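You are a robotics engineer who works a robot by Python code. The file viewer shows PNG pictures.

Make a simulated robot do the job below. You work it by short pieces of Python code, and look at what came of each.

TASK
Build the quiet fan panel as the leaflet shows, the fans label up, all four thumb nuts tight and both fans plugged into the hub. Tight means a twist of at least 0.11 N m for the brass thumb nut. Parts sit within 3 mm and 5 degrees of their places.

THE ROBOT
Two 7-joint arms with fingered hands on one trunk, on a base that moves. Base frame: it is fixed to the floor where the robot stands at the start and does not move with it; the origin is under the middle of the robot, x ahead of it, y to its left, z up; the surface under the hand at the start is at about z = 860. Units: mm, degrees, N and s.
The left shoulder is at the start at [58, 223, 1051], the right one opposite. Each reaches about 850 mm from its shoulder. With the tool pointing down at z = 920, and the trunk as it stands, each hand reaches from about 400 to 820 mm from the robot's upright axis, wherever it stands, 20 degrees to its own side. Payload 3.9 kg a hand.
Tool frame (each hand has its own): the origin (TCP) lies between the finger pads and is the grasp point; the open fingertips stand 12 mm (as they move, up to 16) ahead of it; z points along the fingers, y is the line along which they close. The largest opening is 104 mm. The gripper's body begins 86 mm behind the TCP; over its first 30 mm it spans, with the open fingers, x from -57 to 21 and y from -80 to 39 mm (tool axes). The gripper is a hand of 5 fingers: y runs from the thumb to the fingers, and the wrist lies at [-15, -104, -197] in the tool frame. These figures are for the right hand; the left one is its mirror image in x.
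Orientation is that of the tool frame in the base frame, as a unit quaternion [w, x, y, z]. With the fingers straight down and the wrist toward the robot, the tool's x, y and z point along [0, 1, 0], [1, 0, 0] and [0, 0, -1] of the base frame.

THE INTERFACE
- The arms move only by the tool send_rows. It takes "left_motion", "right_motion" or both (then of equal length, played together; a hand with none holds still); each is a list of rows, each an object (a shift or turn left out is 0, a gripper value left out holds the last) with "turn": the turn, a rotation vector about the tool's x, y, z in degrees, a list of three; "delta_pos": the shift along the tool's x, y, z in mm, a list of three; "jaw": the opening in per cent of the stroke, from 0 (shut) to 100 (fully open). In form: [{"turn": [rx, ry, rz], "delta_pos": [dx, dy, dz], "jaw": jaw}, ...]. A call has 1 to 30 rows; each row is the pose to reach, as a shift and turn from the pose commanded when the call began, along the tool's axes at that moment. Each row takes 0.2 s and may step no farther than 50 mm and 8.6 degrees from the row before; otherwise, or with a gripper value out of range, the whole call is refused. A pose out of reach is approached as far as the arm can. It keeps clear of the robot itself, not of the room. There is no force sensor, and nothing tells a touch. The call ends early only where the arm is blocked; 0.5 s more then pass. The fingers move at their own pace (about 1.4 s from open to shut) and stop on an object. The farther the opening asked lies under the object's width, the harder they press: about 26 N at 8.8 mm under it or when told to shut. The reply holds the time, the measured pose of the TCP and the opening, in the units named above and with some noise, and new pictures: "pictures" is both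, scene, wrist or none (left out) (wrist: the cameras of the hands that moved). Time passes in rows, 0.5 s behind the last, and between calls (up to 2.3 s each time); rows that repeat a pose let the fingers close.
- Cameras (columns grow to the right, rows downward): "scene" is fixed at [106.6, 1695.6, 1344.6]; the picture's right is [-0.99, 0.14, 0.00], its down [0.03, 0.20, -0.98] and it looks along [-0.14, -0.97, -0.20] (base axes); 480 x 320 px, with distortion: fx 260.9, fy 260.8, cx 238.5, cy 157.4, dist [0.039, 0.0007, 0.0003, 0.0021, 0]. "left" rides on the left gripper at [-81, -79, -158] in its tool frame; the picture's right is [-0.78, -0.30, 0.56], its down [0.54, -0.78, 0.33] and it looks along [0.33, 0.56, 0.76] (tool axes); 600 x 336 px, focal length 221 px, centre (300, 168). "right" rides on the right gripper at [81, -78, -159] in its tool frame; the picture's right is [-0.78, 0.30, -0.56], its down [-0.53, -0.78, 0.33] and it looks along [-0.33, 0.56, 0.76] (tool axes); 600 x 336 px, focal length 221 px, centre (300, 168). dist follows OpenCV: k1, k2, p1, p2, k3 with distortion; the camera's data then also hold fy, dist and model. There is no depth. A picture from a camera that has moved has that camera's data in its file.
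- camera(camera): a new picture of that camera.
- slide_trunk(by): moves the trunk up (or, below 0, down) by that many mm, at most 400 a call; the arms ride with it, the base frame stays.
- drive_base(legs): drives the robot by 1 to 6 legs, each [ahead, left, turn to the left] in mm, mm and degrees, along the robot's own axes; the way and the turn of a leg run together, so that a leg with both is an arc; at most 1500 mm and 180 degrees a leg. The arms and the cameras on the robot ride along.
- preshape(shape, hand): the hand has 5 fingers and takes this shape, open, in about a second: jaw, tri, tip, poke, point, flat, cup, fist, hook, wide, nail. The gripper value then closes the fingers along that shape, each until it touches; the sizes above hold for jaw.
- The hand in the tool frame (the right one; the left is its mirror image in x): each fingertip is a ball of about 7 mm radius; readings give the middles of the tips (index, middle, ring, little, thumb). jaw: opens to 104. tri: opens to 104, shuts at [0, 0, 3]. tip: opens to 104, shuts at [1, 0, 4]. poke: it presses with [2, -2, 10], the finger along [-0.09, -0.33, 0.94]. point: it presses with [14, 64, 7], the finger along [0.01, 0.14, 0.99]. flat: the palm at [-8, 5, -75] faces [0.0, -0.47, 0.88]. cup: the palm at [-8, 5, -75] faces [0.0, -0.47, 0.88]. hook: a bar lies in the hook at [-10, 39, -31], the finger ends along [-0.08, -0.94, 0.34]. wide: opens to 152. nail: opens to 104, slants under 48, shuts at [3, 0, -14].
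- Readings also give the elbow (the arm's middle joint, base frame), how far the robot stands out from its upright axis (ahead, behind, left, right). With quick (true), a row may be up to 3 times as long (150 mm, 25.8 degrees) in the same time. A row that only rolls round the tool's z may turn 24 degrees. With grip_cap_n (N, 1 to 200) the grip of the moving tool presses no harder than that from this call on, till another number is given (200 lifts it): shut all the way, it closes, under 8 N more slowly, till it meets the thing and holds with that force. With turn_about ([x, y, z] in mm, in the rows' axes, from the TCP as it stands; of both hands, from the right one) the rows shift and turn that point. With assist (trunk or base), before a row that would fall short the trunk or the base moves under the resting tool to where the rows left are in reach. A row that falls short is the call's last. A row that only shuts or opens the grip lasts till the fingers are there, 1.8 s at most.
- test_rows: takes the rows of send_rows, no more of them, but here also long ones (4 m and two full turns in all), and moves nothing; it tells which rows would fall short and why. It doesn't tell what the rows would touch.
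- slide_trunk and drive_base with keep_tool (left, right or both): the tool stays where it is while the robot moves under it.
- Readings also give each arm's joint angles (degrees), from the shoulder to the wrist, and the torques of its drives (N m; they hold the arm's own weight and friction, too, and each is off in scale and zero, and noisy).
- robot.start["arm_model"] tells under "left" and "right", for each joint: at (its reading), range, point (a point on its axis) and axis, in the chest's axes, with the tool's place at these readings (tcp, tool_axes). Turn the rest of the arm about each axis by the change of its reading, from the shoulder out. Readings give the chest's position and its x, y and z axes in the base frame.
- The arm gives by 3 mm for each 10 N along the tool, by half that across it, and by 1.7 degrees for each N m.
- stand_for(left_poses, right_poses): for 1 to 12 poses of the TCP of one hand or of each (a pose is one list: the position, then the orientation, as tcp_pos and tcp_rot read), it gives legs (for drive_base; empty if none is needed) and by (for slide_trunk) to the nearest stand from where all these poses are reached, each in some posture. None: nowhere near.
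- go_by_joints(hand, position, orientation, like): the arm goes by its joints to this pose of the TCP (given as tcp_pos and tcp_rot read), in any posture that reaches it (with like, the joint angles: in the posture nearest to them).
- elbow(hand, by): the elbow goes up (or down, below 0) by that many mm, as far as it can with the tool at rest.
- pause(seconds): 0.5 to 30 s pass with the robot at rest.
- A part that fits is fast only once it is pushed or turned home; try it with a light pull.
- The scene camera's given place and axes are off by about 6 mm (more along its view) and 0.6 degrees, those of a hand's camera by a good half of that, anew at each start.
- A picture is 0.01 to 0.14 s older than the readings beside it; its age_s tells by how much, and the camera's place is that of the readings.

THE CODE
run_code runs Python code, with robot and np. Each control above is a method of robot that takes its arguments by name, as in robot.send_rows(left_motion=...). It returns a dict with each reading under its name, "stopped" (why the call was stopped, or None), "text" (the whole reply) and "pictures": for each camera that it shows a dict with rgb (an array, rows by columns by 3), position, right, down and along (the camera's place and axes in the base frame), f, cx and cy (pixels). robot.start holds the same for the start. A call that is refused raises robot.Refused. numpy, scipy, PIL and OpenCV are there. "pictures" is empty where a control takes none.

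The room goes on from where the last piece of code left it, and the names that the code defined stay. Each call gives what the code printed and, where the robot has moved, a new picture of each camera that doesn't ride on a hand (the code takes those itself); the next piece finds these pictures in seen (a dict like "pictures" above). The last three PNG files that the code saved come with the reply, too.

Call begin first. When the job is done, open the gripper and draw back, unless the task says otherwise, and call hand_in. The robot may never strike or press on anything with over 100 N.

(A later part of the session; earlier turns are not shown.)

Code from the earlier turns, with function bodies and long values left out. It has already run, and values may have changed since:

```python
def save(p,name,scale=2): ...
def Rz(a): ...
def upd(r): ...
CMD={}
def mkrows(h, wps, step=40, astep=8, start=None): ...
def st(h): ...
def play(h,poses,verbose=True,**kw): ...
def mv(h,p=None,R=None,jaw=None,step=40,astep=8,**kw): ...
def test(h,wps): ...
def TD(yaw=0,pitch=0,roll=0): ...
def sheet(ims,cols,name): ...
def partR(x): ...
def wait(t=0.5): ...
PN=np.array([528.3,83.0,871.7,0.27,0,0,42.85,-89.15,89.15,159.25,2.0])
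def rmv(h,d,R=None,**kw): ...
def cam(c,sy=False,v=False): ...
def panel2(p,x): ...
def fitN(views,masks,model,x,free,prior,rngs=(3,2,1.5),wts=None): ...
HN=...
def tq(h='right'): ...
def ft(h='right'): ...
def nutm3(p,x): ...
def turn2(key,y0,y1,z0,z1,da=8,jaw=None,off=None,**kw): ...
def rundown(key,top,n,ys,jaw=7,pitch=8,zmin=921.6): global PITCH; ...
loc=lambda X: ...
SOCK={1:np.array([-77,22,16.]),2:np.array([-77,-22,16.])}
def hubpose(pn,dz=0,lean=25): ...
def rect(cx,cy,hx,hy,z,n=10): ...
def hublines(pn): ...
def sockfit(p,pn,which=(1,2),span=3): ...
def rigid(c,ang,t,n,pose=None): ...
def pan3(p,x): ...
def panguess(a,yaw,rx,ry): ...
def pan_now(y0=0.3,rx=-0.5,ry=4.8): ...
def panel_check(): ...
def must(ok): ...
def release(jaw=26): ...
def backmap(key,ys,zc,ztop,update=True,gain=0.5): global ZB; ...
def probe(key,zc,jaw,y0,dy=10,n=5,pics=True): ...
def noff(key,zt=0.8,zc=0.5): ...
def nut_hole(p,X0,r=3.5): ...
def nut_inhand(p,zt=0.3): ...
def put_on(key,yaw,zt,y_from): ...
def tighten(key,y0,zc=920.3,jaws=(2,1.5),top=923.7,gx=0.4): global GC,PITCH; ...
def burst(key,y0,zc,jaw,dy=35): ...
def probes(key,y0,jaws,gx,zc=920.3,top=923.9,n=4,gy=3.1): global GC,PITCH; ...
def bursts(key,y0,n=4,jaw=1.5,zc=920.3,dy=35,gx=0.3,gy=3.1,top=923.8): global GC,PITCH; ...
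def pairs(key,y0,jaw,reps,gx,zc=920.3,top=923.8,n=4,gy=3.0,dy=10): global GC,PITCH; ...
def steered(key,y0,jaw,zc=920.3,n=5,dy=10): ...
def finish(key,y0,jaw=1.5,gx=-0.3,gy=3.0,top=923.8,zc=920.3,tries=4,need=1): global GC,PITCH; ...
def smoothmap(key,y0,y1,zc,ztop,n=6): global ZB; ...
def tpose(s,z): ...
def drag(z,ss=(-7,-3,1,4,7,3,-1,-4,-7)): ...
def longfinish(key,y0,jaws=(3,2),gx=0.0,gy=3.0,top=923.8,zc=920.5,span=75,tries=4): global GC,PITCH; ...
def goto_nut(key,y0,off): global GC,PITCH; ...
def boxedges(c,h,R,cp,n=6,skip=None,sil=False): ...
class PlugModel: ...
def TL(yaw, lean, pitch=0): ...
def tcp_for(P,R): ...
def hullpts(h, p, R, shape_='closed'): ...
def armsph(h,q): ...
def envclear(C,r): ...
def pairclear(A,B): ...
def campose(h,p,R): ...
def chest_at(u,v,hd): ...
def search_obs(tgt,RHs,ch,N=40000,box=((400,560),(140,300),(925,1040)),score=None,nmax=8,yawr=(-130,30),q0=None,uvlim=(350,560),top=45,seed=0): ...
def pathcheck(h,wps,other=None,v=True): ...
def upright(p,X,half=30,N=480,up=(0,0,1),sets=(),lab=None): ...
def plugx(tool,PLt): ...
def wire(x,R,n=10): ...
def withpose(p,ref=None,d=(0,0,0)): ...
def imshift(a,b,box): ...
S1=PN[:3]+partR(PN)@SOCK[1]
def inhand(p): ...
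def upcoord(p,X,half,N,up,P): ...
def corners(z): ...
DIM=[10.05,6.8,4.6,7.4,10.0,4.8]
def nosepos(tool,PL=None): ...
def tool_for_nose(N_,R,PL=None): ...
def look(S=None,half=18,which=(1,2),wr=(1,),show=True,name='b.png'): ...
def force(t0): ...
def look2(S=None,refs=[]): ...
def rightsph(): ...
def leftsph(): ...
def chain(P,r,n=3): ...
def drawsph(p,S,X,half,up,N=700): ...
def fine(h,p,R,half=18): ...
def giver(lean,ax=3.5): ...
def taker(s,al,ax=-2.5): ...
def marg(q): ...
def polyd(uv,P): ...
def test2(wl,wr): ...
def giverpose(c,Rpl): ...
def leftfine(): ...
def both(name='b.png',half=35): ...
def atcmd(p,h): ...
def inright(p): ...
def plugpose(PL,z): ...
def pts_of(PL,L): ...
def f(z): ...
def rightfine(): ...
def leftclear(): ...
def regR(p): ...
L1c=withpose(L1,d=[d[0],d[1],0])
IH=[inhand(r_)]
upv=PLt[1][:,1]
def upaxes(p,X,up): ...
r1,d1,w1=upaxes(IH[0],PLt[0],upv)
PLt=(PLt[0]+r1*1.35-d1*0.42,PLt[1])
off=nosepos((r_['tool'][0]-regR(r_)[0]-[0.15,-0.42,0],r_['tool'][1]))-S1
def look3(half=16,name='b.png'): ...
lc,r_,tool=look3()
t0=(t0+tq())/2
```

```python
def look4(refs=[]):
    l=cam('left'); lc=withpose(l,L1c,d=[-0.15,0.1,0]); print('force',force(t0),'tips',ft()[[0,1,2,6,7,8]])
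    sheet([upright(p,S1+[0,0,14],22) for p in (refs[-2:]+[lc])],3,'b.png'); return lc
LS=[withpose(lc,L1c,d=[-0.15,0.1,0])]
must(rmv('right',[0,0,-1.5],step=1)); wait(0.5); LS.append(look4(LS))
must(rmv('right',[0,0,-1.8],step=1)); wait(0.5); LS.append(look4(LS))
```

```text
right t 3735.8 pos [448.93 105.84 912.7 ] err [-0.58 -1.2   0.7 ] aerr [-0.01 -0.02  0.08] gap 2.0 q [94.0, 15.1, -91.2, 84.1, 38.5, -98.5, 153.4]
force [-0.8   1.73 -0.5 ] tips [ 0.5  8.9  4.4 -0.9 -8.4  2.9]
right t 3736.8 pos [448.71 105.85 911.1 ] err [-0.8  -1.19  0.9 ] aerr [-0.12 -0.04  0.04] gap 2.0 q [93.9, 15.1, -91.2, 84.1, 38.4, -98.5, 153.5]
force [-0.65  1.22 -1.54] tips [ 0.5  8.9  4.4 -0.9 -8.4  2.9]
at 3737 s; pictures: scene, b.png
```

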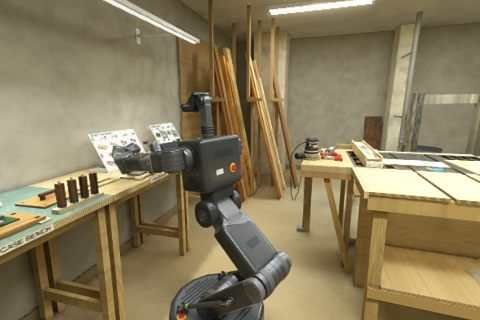

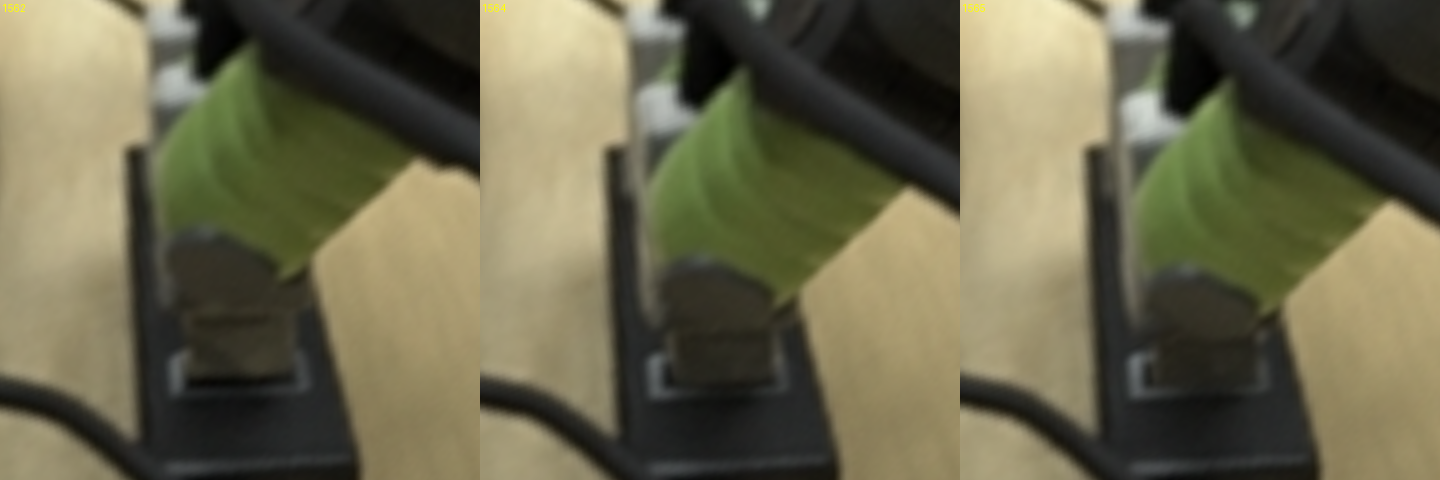

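```python
must(rmv('right',[0.6,0,-3],step=1)); wait(0.5); LS.append(look4(LS))
must(rmv('right',[0.2,0,-3],step=1)); wait(0.5); LS.append(look4(LS))
```

```text
right t 3738.4 pos [448.89 105.93 911.  ] err [-1.22 -1.11  3.8 ] aerr [-0.09 -0.18  0.02] gap 2.0 q [93.7, 15.0, -91.3, 83.9, 38.1, -98.3, 153.6]
force [-1.25  1.8  -5.63] tips [ 0.5  8.9  4.4 -0.9 -8.4  2.9]
right t 3740.0 pos [449.67 104.97 908.6 ] err [-0.64 -2.07  4.4 ] aerr [-0.09 -0.18  0.02] gap 2.2 q [93.4, 14.9, -91.3, 83.7, 37.8, -98.0, 153.7]
force [-0.66  1.27 -7.44] tips [ 0.5  8.9  4.4 -0.5 -8.6  3.4]
at 3740 s; pictures: scene, b.png
```

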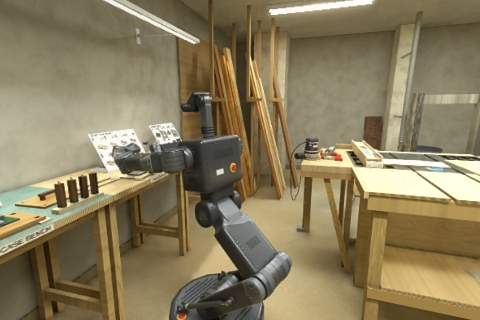

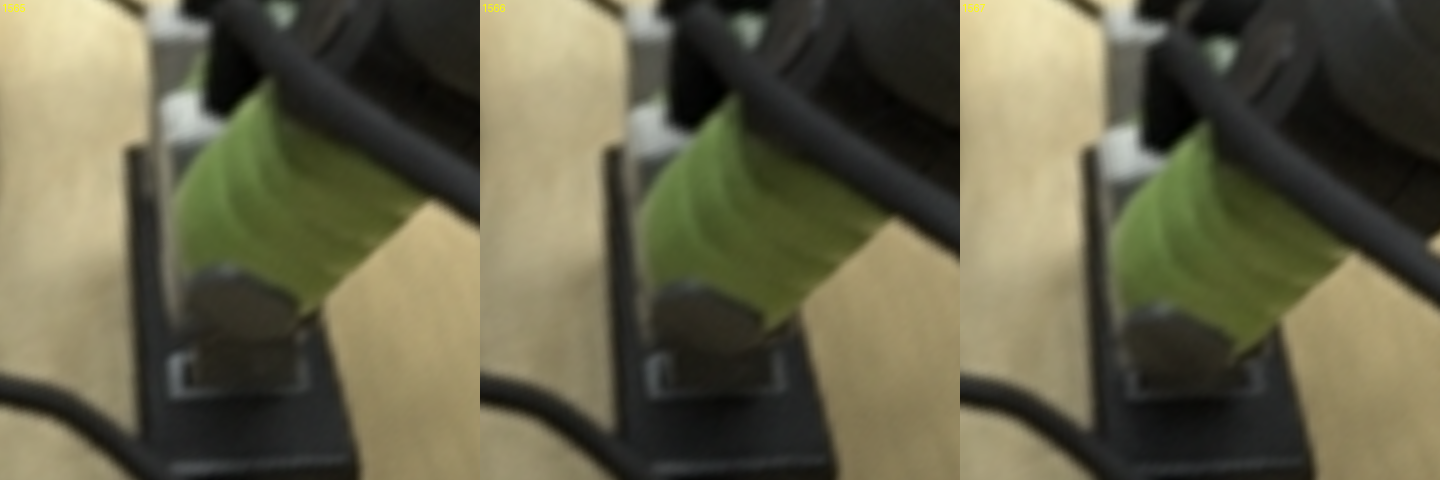

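```python
must(rmv('right',[-0.3,0,-3],step=1)); wait(0.5); LS.append(look4(LS))
must(rmv('right',[0,0,-3],step=1)); wait(0.5); LS.append(look4(LS))
```

```text
right t 3741.5 pos [449.39 104.62 904.5 ] err [-0.62 -2.42  3.3 ] aerr [-0.05 -0.18 -0.08] gap 2.2 q [93.1, 14.9, -91.4, 83.6, 37.6, -97.9, 153.8]
force [ 0.32  1.9  -6.95] tips [ 0.5  8.9  4.4 -0.5 -8.6  3.4]
right t 3742.7 pos [449.6  105.82 903.9 ] err [-0.41 -1.22  5.7 ] aerr [-0.18 -0.31 -0.01] gap 2.2 q [92.9, 14.9, -91.4, 83.5, 37.4, -97.8, 153.8]
force [ 0.47  1.91 -9.96] tips [ 0.5  8.9  4.4 -0.5 -8.6  3.4]
at 3743 s; pictures: scene, b.png
```

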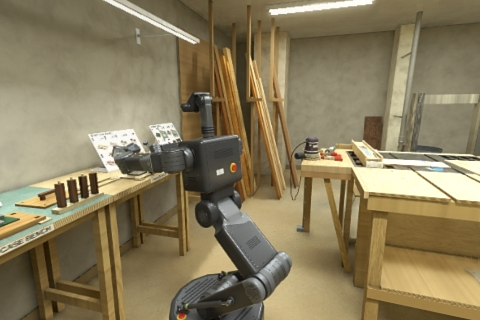

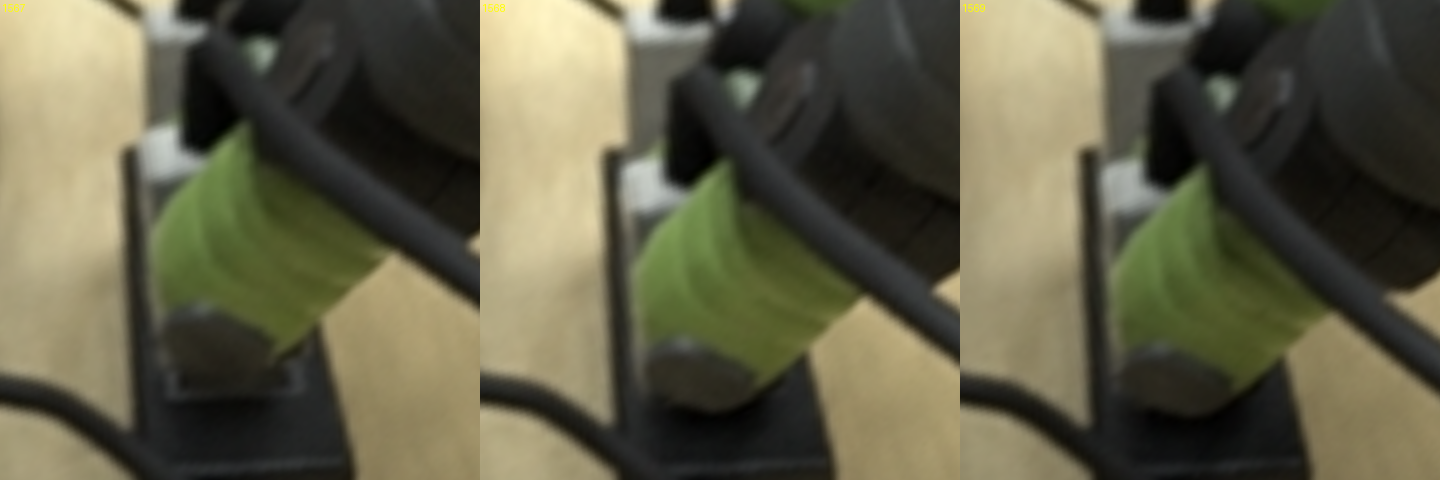

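```python
must(rmv('right',[0,0,-3],step=1)); wait(0.5); LS.append(look4(LS))
must(rmv('right',[0,-0.5,10],step=2)); wait(0.5); LS.append(look4(LS))
F=force(t0); dz=float(np.clip((2.3-F[2])/1.25,0,4)); print(dz)
must(rmv('right',[0,0,dz],step=1)); wait(0.5); LS.append(look4(LS)); sheet([upright(p,S1+[0,0,14],22) for p in LS[-3:]],3,'a.png')
must(rmv('right',[0,0,-5],step=1)); wait(0.5); LS.append(look4(LS))
must(mv('right',jaw=18)); wait(0.5); LS.append(look4(LS))
```

```text
right t 3744.0 pos [449.53 104.8  903.4 ] err [-0.48 -2.24  8.2 ] aerr [-0.09 -0.55 -0.12] gap 2.6 q [92.7, 14.9, -91.4, 83.5, 37.1, -97.7, 154.0]
force [  1.23   1.72 -14.86] tips [ 0.5  8.9  4.4 -0.5 -8.6  3.4]
right t 3746.0 pos [449.33 105.92 904.5 ] err [-0.68 -0.62 -0.7 ] aerr [-0.05  0.19  0.06] gap 2.5 q [93.0, 15.0, -91.0, 83.7, 37.6, -98.2, 153.4]
force [-1.12  1.7   2.49] tips [ 0.5  8.9  4.4 -1.  -9.2  3.6]
0.0
right t 3746.8 pos [449.25 106.1  904.9 ] err [-0.76 -0.44 -0.3 ] aerr [-0.05  0.19  0.06] gap 2.5 q [93.0, 15.0, -91.0, 83.9, 37.6, -98.3, 153.5]
force [0.29 0.54 2.08] tips [ 0.5  8.9  4.4 -1.  -9.2  3.6]
right t 3748.5 pos [449.07 106.02 904.1 ] err [-0.94 -0.52  3.9 ] aerr [ 0.04 -0.27  0.07] gap 2.6 q [92.7, 15.0, -91.0, 83.7, 37.2, -98.1, 153.6]
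force [-1.    1.55 -4.58] tips [ 0.5  8.9  4.4 -1.  -9.2  3.6]
right t 3750.2 pos [449.93 106.53 901.9 ] err [-0.08 -0.01  1.7 ] aerr [0.11 0.11 0.  ] gap 20.8 q [92.5, 15.0, -91.1, 83.7, 37.2, -97.9, 153.6]
force [-1.22 -0.03  0.61] tips [  0.4  16.7   4.2  -0.7 -17.4   3.3]
at 3751 s; pictures: scene, a.png, b.png
```

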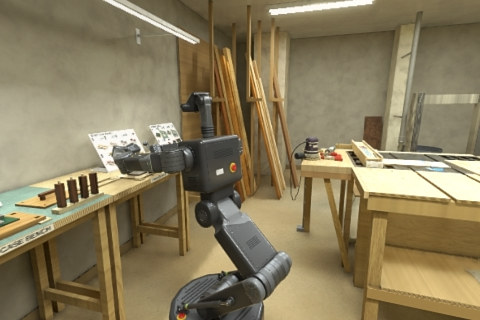

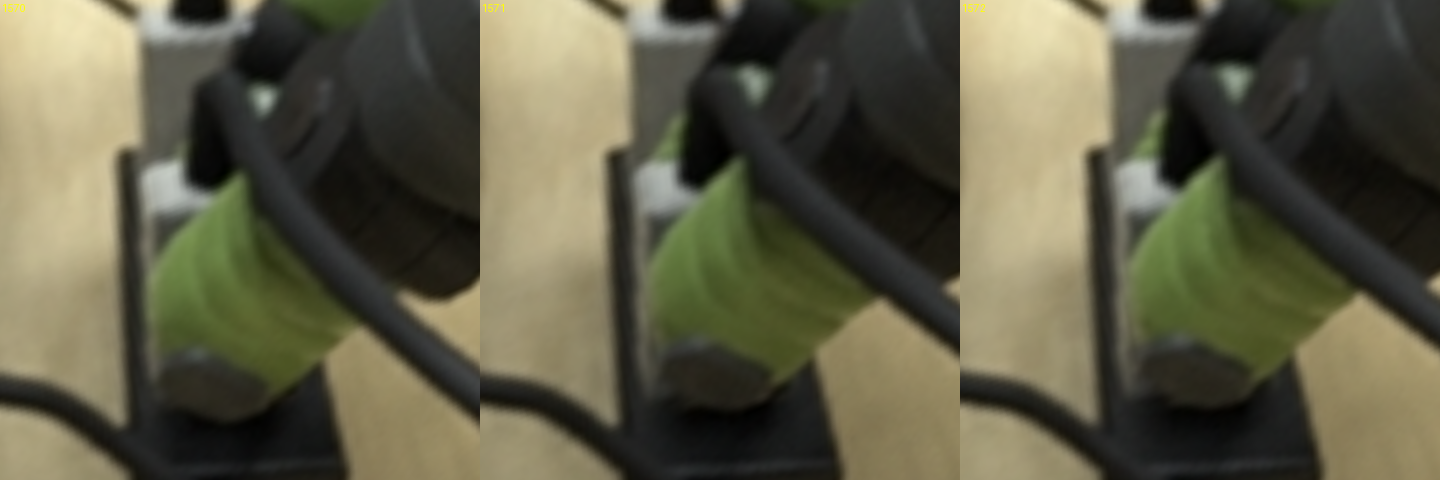

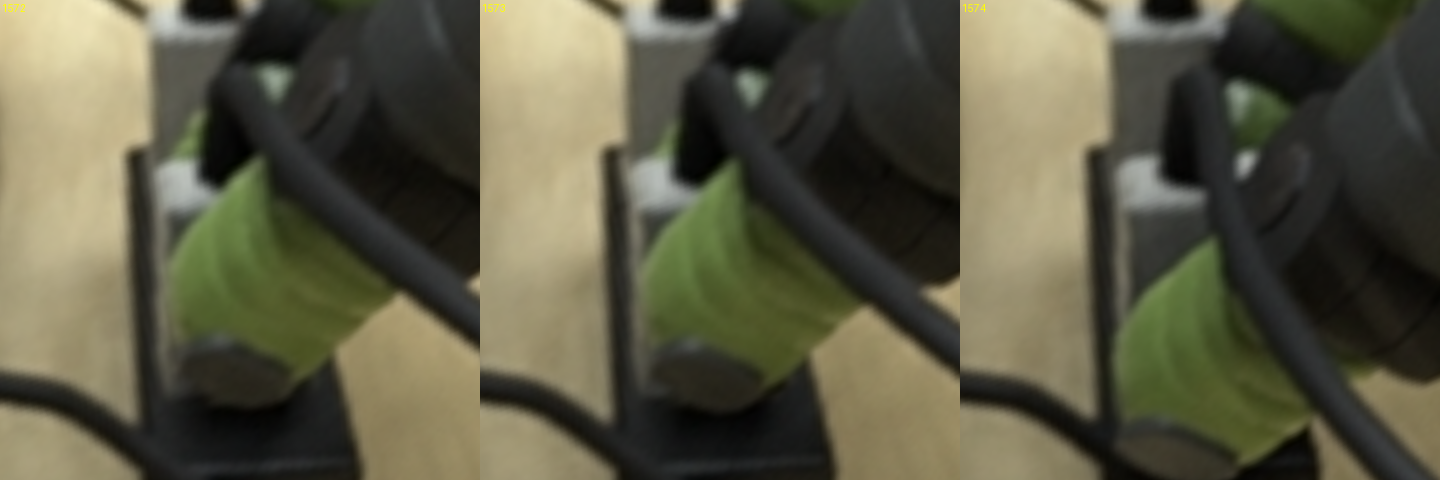

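```python
must(rmv('right',[-28,-2,5],step=7)); l=cam('left'); a=cam('right')
must(rmv('right',[-30,-8,12],step=10)); l2=cam('left'); b=cam('right')
sheet([upright(withpose(p,L1c),S1+[-10,0,14],35) for p in (l,l2)]+[upright(b,S1+[0,-15,10],50,up=(1,0,0))],3,'b.png'); save(b,'a.png')
```

```text
right t 3752.1 pos [421.84 104.79 905.6 ] err [-0.18  0.25  0.4 ] aerr [ 0.01 -0.13  0.08] gap 20.8 q [93.4, 18.5, -91.6, 91.6, 38.4, -101.2, 156.6]
right t 3753.3 pos [390.3   95.05 918.3 ] err [-1.71 -1.49  1.1 ] aerr [ 0.01 -0.13  0.08] gap 20.8 q [93.8, 23.2, -90.3, 99.9, 39.1, -104.9, 157.7]
at 3753 s; pictures: scene, b.png, a.png
```

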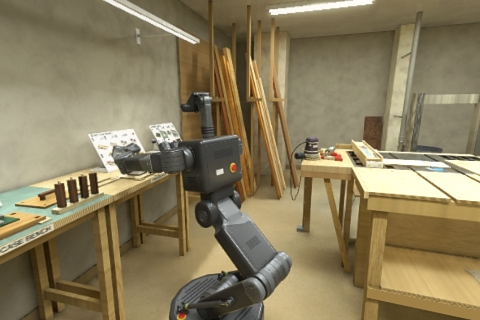

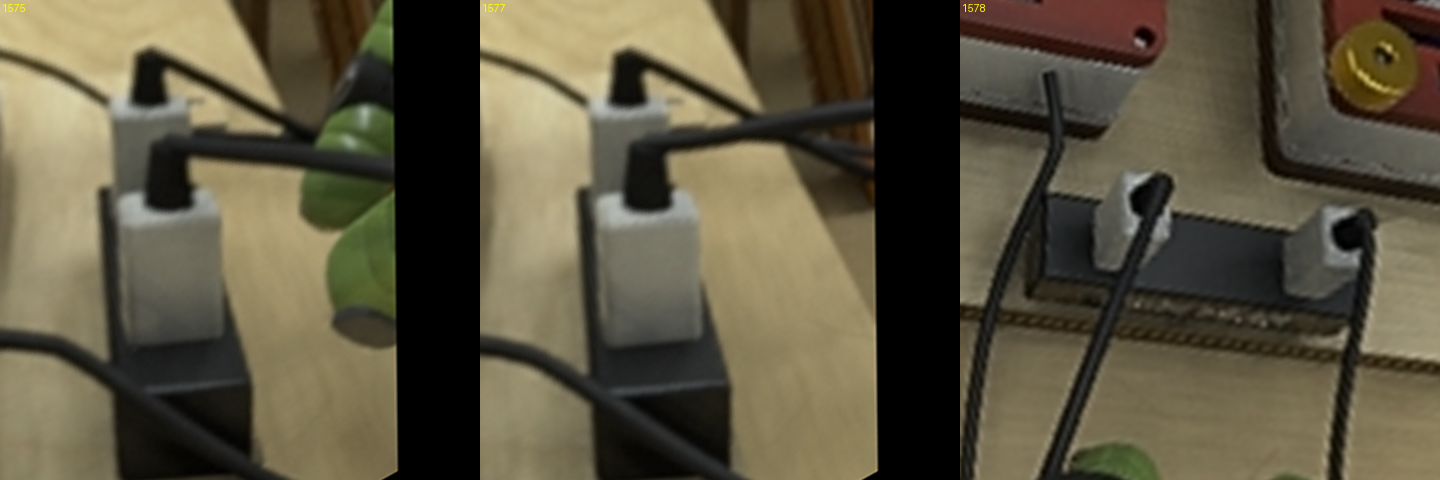

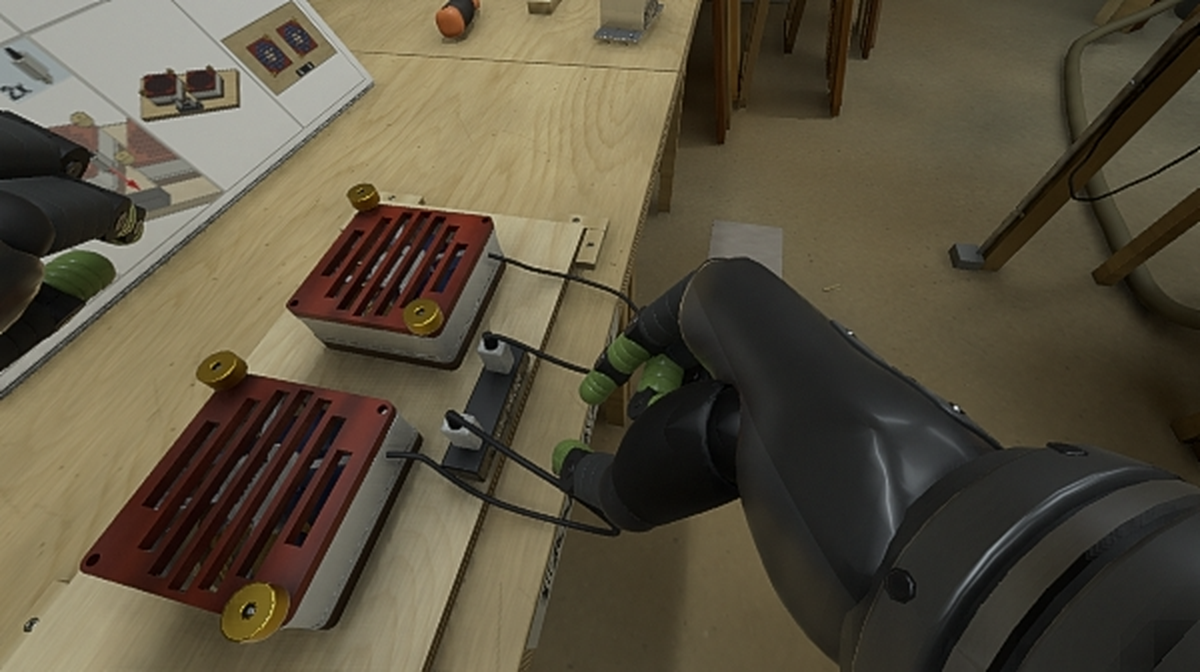

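```python
must(rmv('right',[-5,-18,20],step=10)); a=cam('right')
must(rmv('right',[0,-25,60],step=15)); b=cam('right'); l=cam('left')
save(a,'a.png'); save(b,'b.png'); save(l,'c.png')
```

```text
right t 3754.3 pos [386.37  75.79 938.2 ] err [-0.64 -2.75  1.  ] aerr [ 0.01 -0.13  0.08] gap 20.8 q [95.7, 26.3, -89.6, 101.5, 40.7, -104.6, 155.7]
right t 3756.9 pos [386.8   52.15 997.4 ] err [-0.21 -1.39  0.2 ] aerr [-0.03  0.09  0.07] gap 20.8 q [101.3, 29.1, -85.8, 100.4, 45.2, -105.4, 149.1]
at 3757 s; pictures: scene, a.png, b.png, c.png
```

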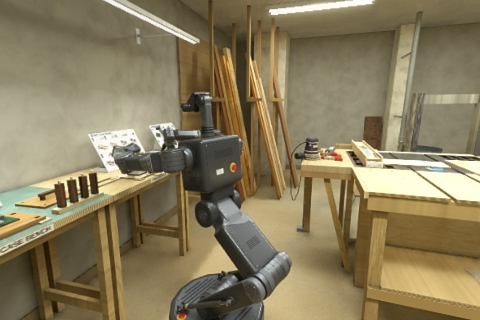

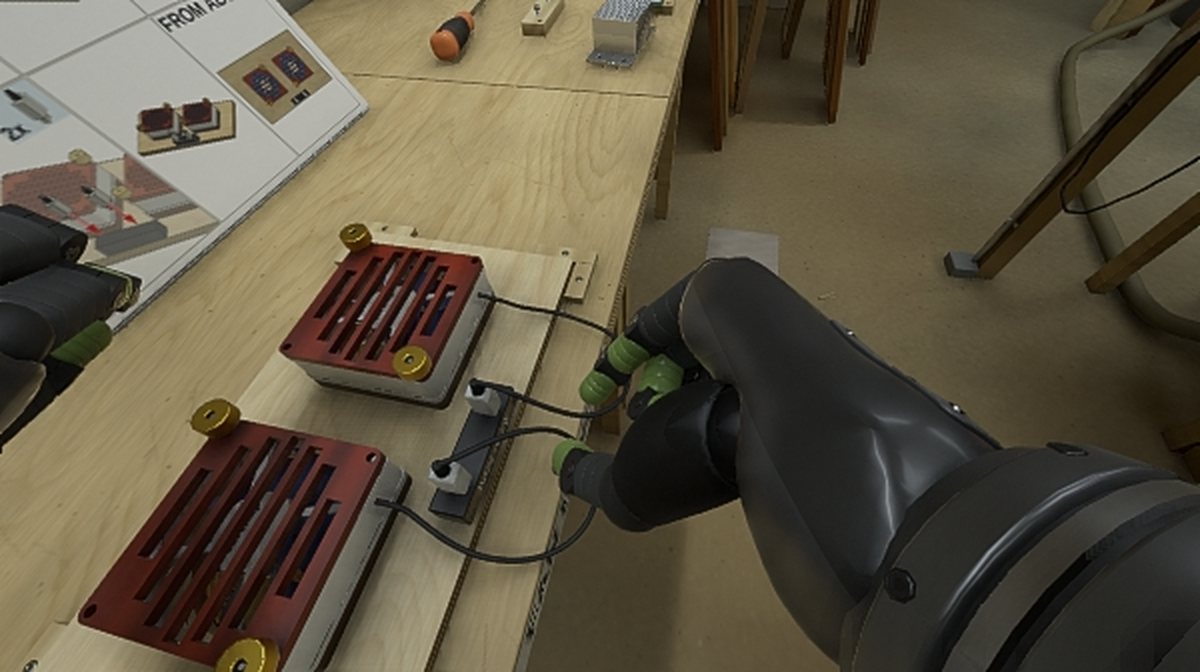

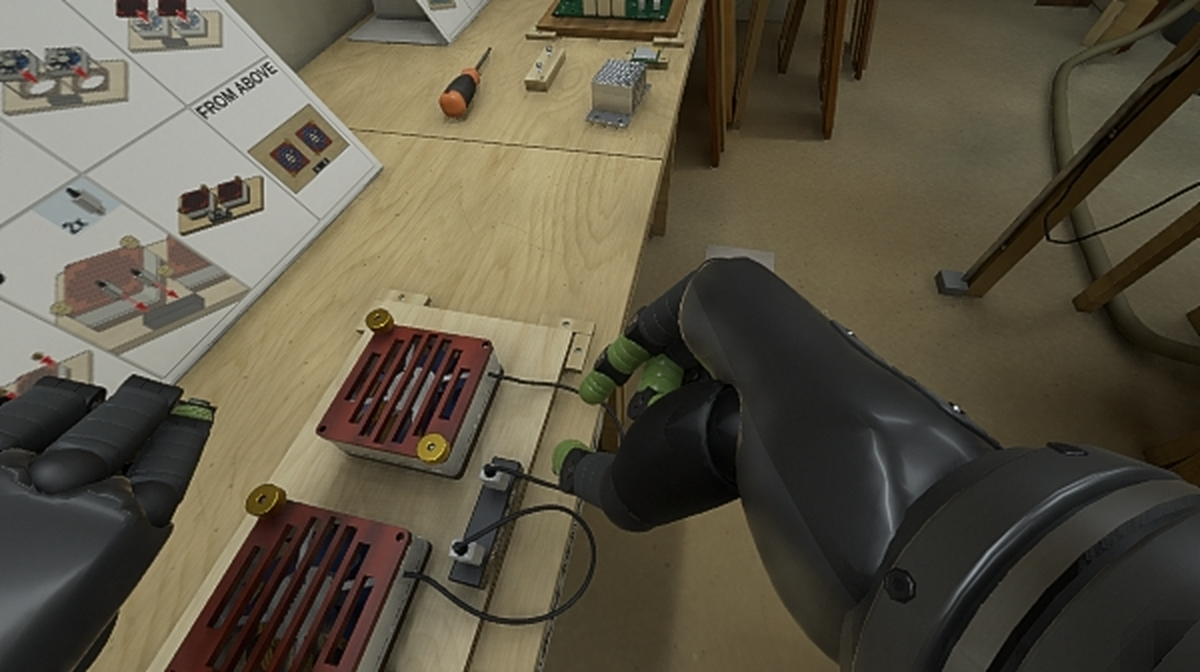

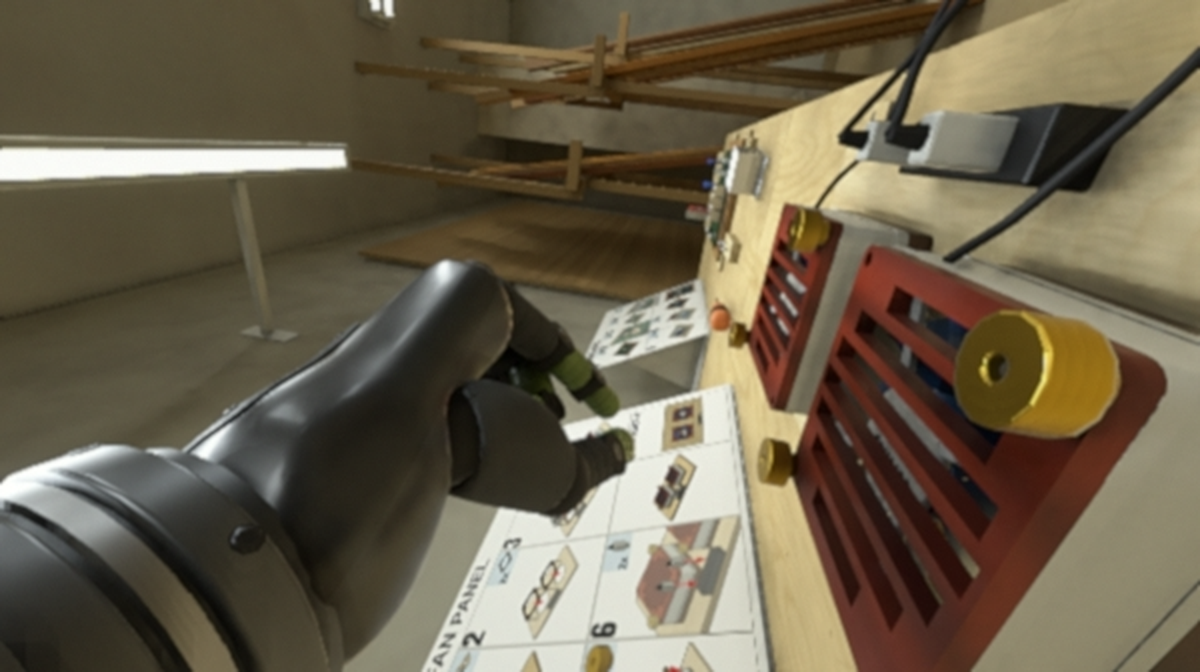

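```python
RHs=rightfine()
p0,R0_=CMD['left']
wl=[(p0+[-5,30,70],R0_,None),([520,300,1110],TD(-85,30,25),None),([430,480,1140],TD(-40,15,5),None)]
pathcheck('left',wl,RHs); print(test('left',wl))
rows=mkrows('left',wl,25,7); print(len(rows))
for i in range(0,len(rows),3):
    must(play('left',rows[i:i+3],verbose=False)); c_=leftclear(); print(i,c_)
    if c_[0]<35:
        upd(robot.elbow(hand='left',by=60)); c_=leftclear(); print('elbow up',c_)
        if c_[0]<25: raise RuntimeError('elbow low')
must(mv('left',jaw=100,grip_cap_n=200))
```

```text
ik err 0.1 env hand/arm, other hand/arm [ 54.  43. 111. 186.] q [106.  64. -59. 111.  80. -81.  26.]
every row is in reach
left fingertips at the last pose, as now bent (base frame): [[597.0, 244.0, 1139.0], [590.0, 270.0, 1185.0], [602.0, 282.0, 1194.0], [610.0, 289.0, 1201.0], [589.0, 263.0, 1135.0]]
21
0 (55, 185, array([ 304.,  542., 1064.]), array([  91.,   14.,  -70.,   44.,  138.,  -36., -110.]))
3 (76, 200, array([ 308.,  610., 1101.]), array([ 98.,  27., -81.,  63., 135., -27., -88.]))
6 (126, 223, array([ 291.,  677., 1158.]), array([112.,  38., -98.,  79., 129., -20., -60.]))
9 (167, 256, array([ 255.,  726., 1213.]), array([ 130.,   45., -115.,   88.,  129.,  -19.,  -41.]))
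12 (200, 274, array([ 203.,  757., 1269.]), array([ 150.,   46., -136.,   99.,  115.,  -18.,   -8.]))
15 (238, 303, array([ 172.,  797., 1268.]), array([ 160.,   53., -138.,  107.,  101.,  -32.,   16.]))
18 (274, 338, array([ 155.,  829., 1241.]), array([ 163.,   62., -130.,  111.,   97.,  -54.,   27.]))
left t 3770.8 pos [ 428.71  480.72 1140.8 ] err [-1.29  0.72  0.8 ] aerr [ 0.01  0.18 -0.23] gap 97.4 q [162.6, 61.2, -129.9, 110.5, 96.8, -54.0, 27.0]
at 3771 s; pictures: scene
```

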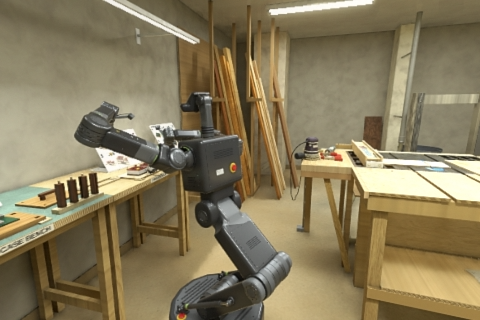

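```python
must(mv('right',[440,30,1000],TL(-45,-10),jaw=40,grip_cap_n=200,verbose=False))
must(mv('right',[510,10,975],TD(-10),verbose=False)); a=cam('right',v=True)
must(mv('right',[470,-30,975],TD(15,25),verbose=False)); b=cam('right',v=True)
must(mv('right',[560,40,990],TD(-35,10),verbose=False)); c=cam('right',v=True)
x=fitN([a,b,c],[HN]*3,panel2,PN.copy(),[0,1,2,3,4,5],[3,3,3,1,1,1],rngs=(5,3,1.5,1.2)); print(x,fitN.med)
VV=[]
for p in (a,b,c):
    xp=fitN([p],[HN],panel2,x.copy(),[0,1,2],[2,2,2],rngs=(3,1.5,1.2)); VV.append(withpose(p,d=xp[:3]-x[:3])); print(xp[:3]-x[:3],fitN.med)
Rw=Rz(x[3])@np.array([[0,1,0],[0,0,-1],[-1,0,0.]]); ims=[]; W=[]
for k in (1,2):
    S=x[:3]+partR(x)@SOCK[k]; xk=np.r_[S+[0,0,10.05],0,0,0,DIM]
    M=PlugModel(Rw,xk,skipn=lambda sg:True); xf=fitN(VV,[HN]*3,M,xk,[0,1,2],[2,2,3],rngs=(2.5,1.5,1.2)); print(k,'body centre - seated place',xf[:3]-xk[:3],fitN.med); W.append((wire(xk,Rw)[:130],(255,0,0)))
sheet([upright(p,[451,83,898],42,sets=W) for p in VV]+[upright(p,[451,83,898],42) for p in VV],3,'b.png'); save(a,'a.png'); save(c,'c.png')
```

```text
pic 1582 tool [509.41  11.01 975.18] -cmd [-0.59  1.01  0.18] [0.09 0.19 0.15]
pic 1583 tool [469.31 -31.32 973.62] -cmd [-0.69 -1.32 -1.38] [0.11 0.25 0.06]
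pic 1584 tool [559.79  41.3  990.12] -cmd [-0.21  1.3   0.12] [-0.05  0.35  0.19]
[528.92  85.19 871.03   0.26  -0.06  -0.27  42.85 -89.15  89.15 159.25   2.  ] 0.26332433393269117
[-0.23 -0.04  0.31] 0.10563244306541798
[ 0.23  0.06 -0.48] 0.1798762229194836
[ 0.37 -0.09  0.43] 0.16500672194774973
1 body centre - seated place [0.44 0.18 0.18] 0.2864331985785637
2 body centre - seated place [-0.04 -0.14  0.63] 0.19169319303246263
at 3785 s; pictures: scene, b.png, a.png, c.png
```

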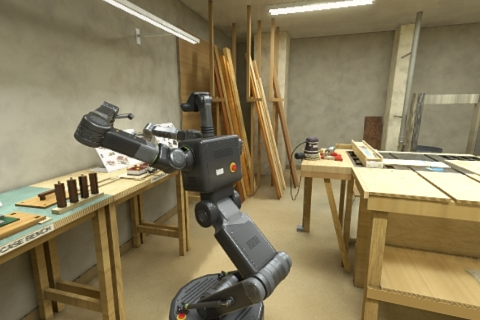

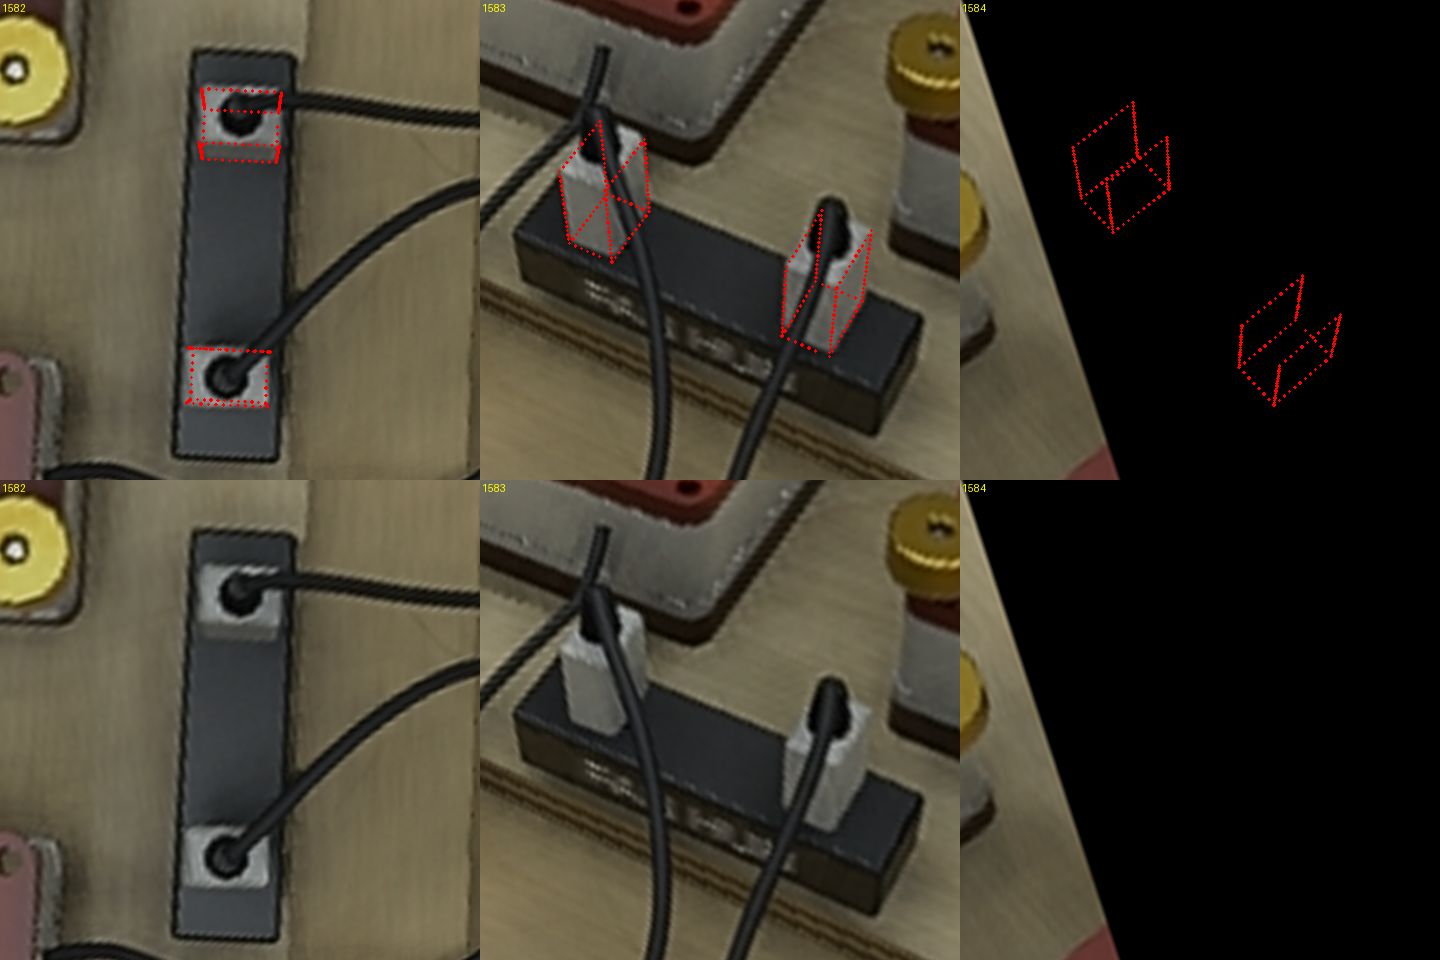

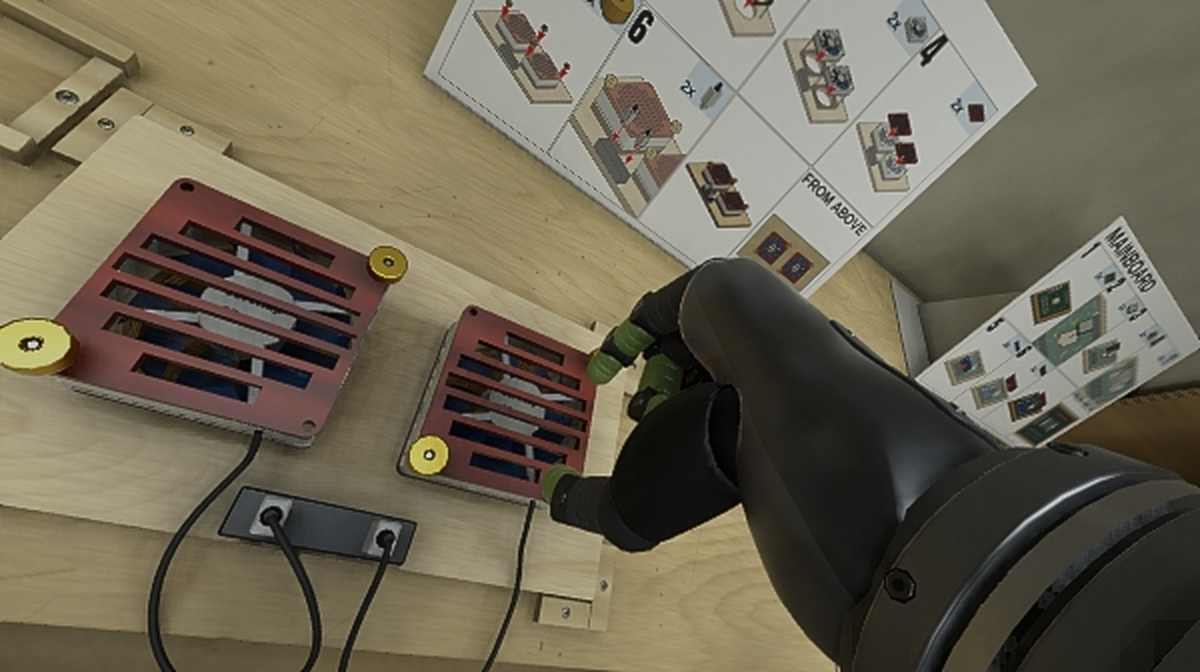

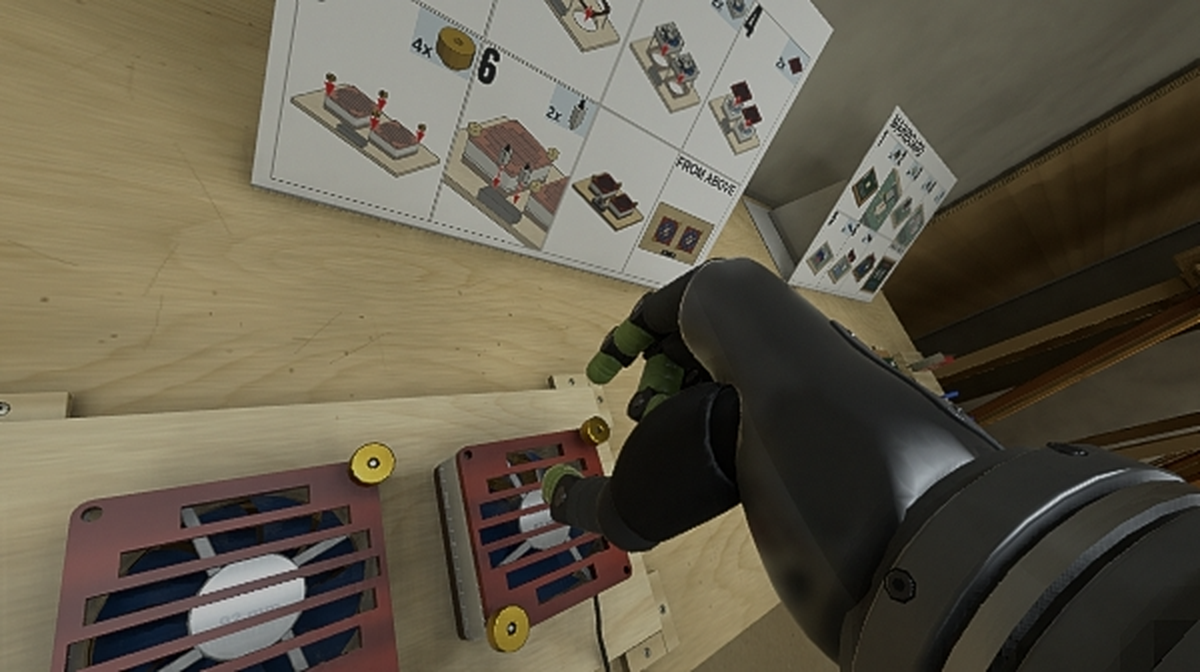

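```python
must(mv('right',[500,0,1060],TD(-15,5),jaw=100,verbose=False)); a=cam('right'); save(a,'a.png')
must(mv('right',[380,-60,1100],TD(-15,10))); wait(2.0); b=cam('right'); save(b,'b.png'); st('left'); s=cam('scene'); save(s,'c.png',3)
```

```text
right t 3790.8 pos [ 378.59  -61.57 1100.4 ] err [-1.41 -1.57  0.4 ] aerr [ 0.18 -0.   -0.1 ] gap 92.3 q [109.0, 45.0, -74.7, 81.9, 70.7, -74.7, 31.9]
left t 3793.1 pos [ 429.5  480.2 1140.6] err [-0.5  0.2  0.6] aerr [ 0.01  0.18 -0.23] gap 97.4 q [161.8, 61.6, -128.7, 110.5, 96.5, -54.6, 27.0]
at 3795 s; pictures: scene, a.png, b.png, c.png
```

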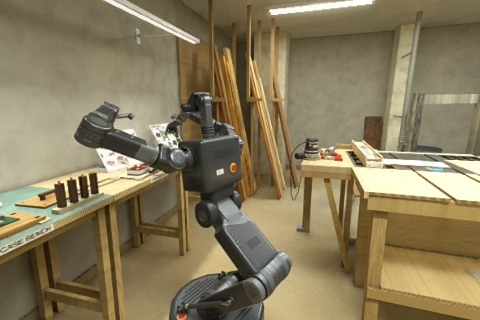

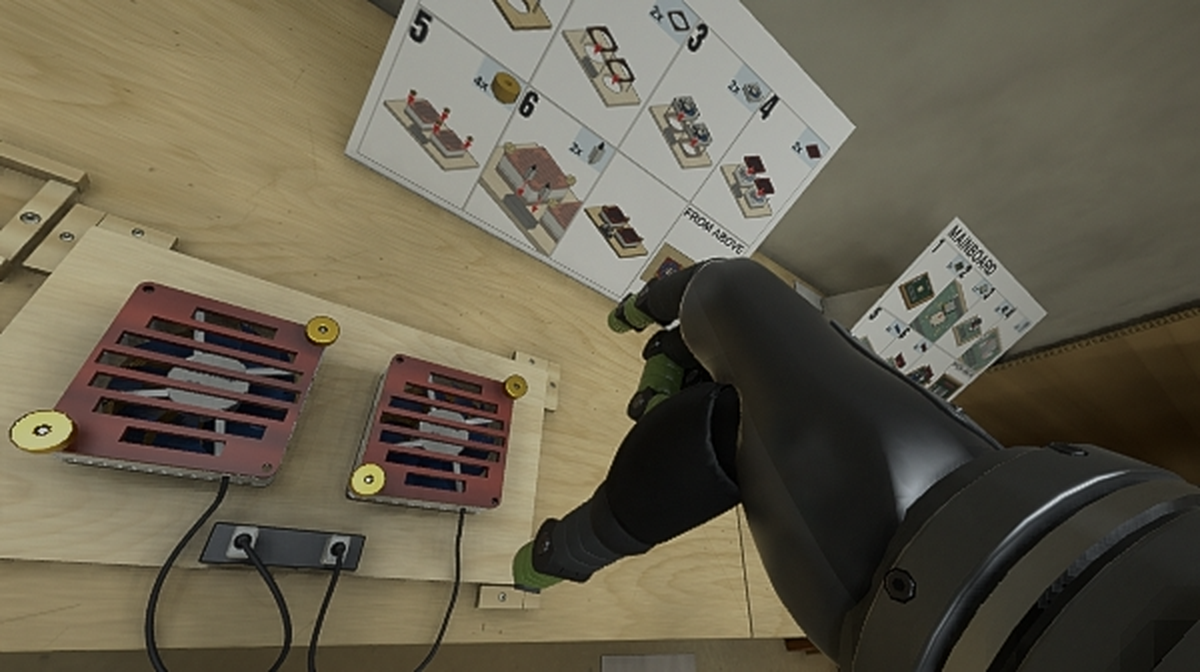

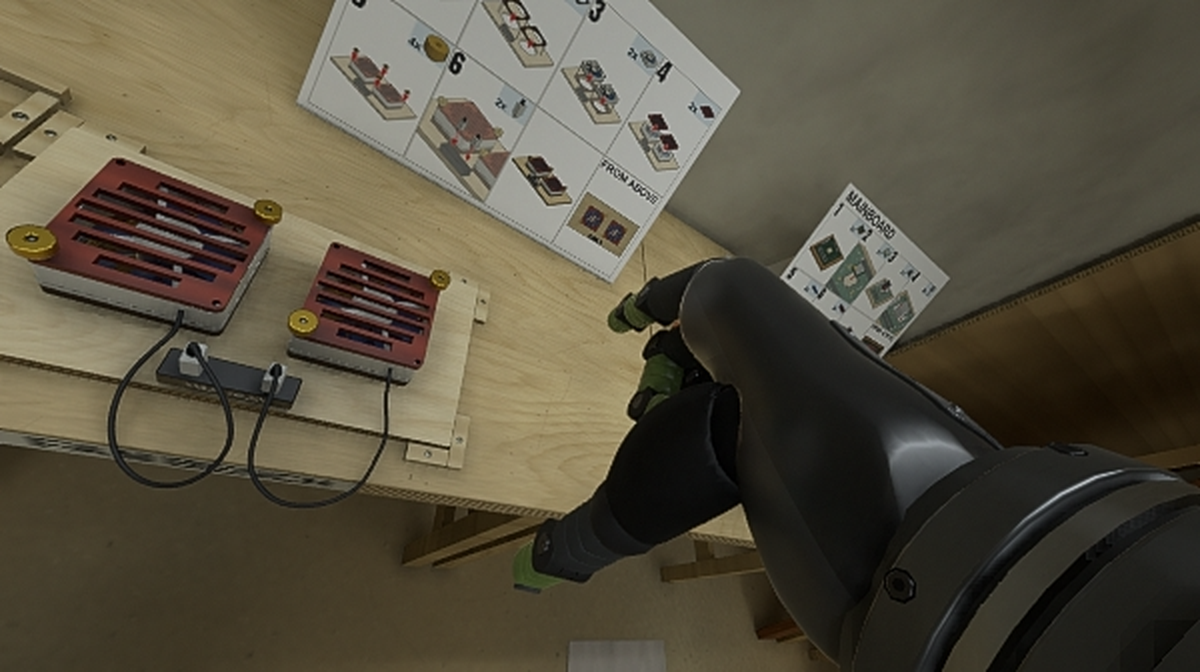

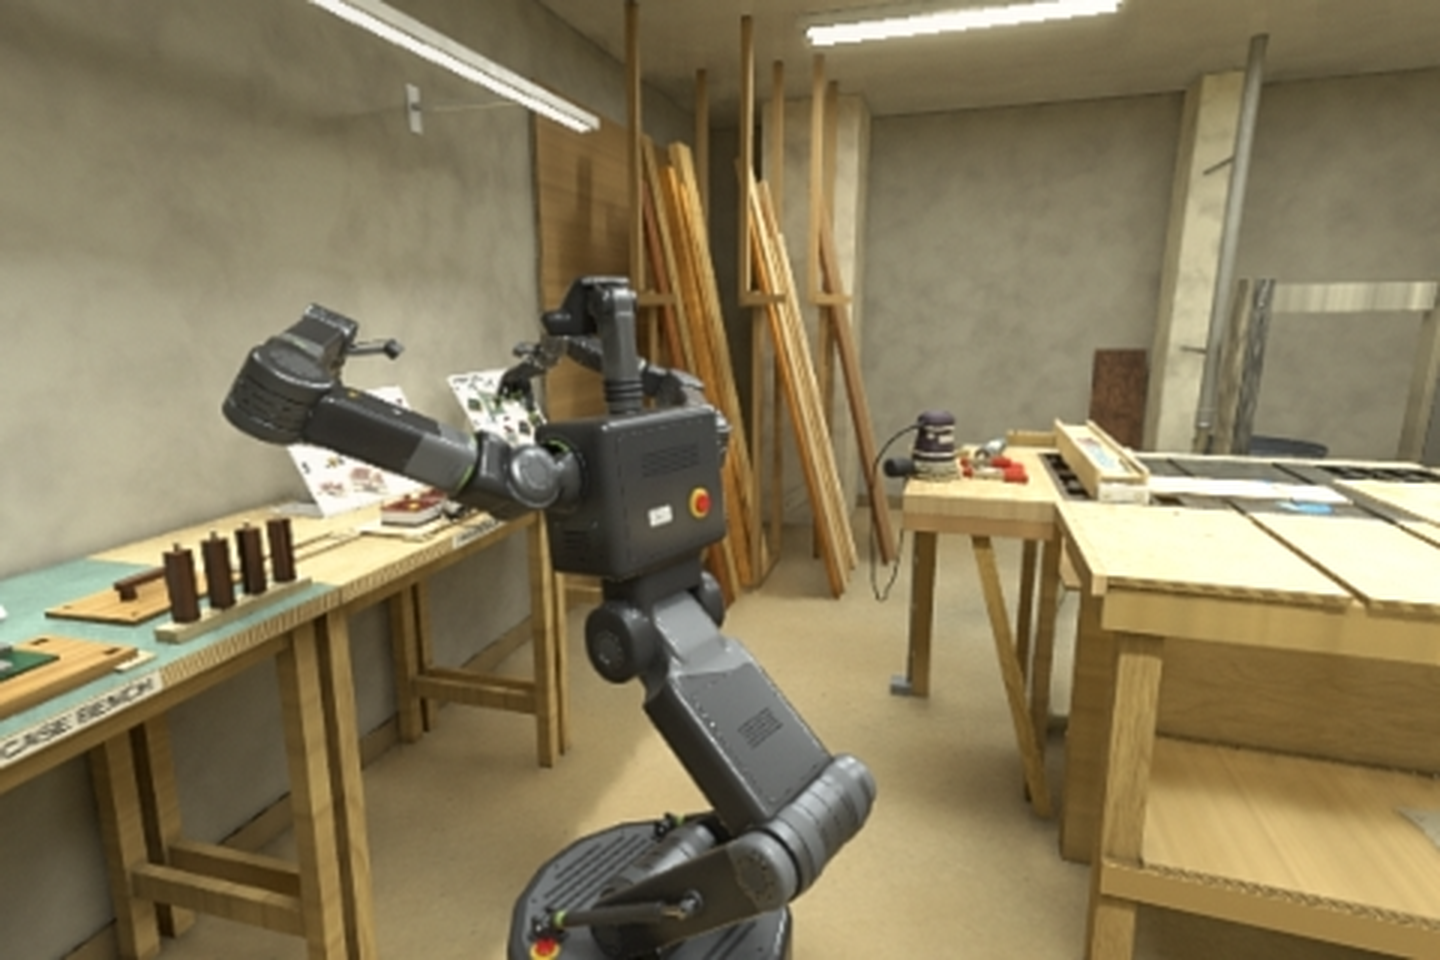

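Request:
hand_in()

```text
Handed in.
```

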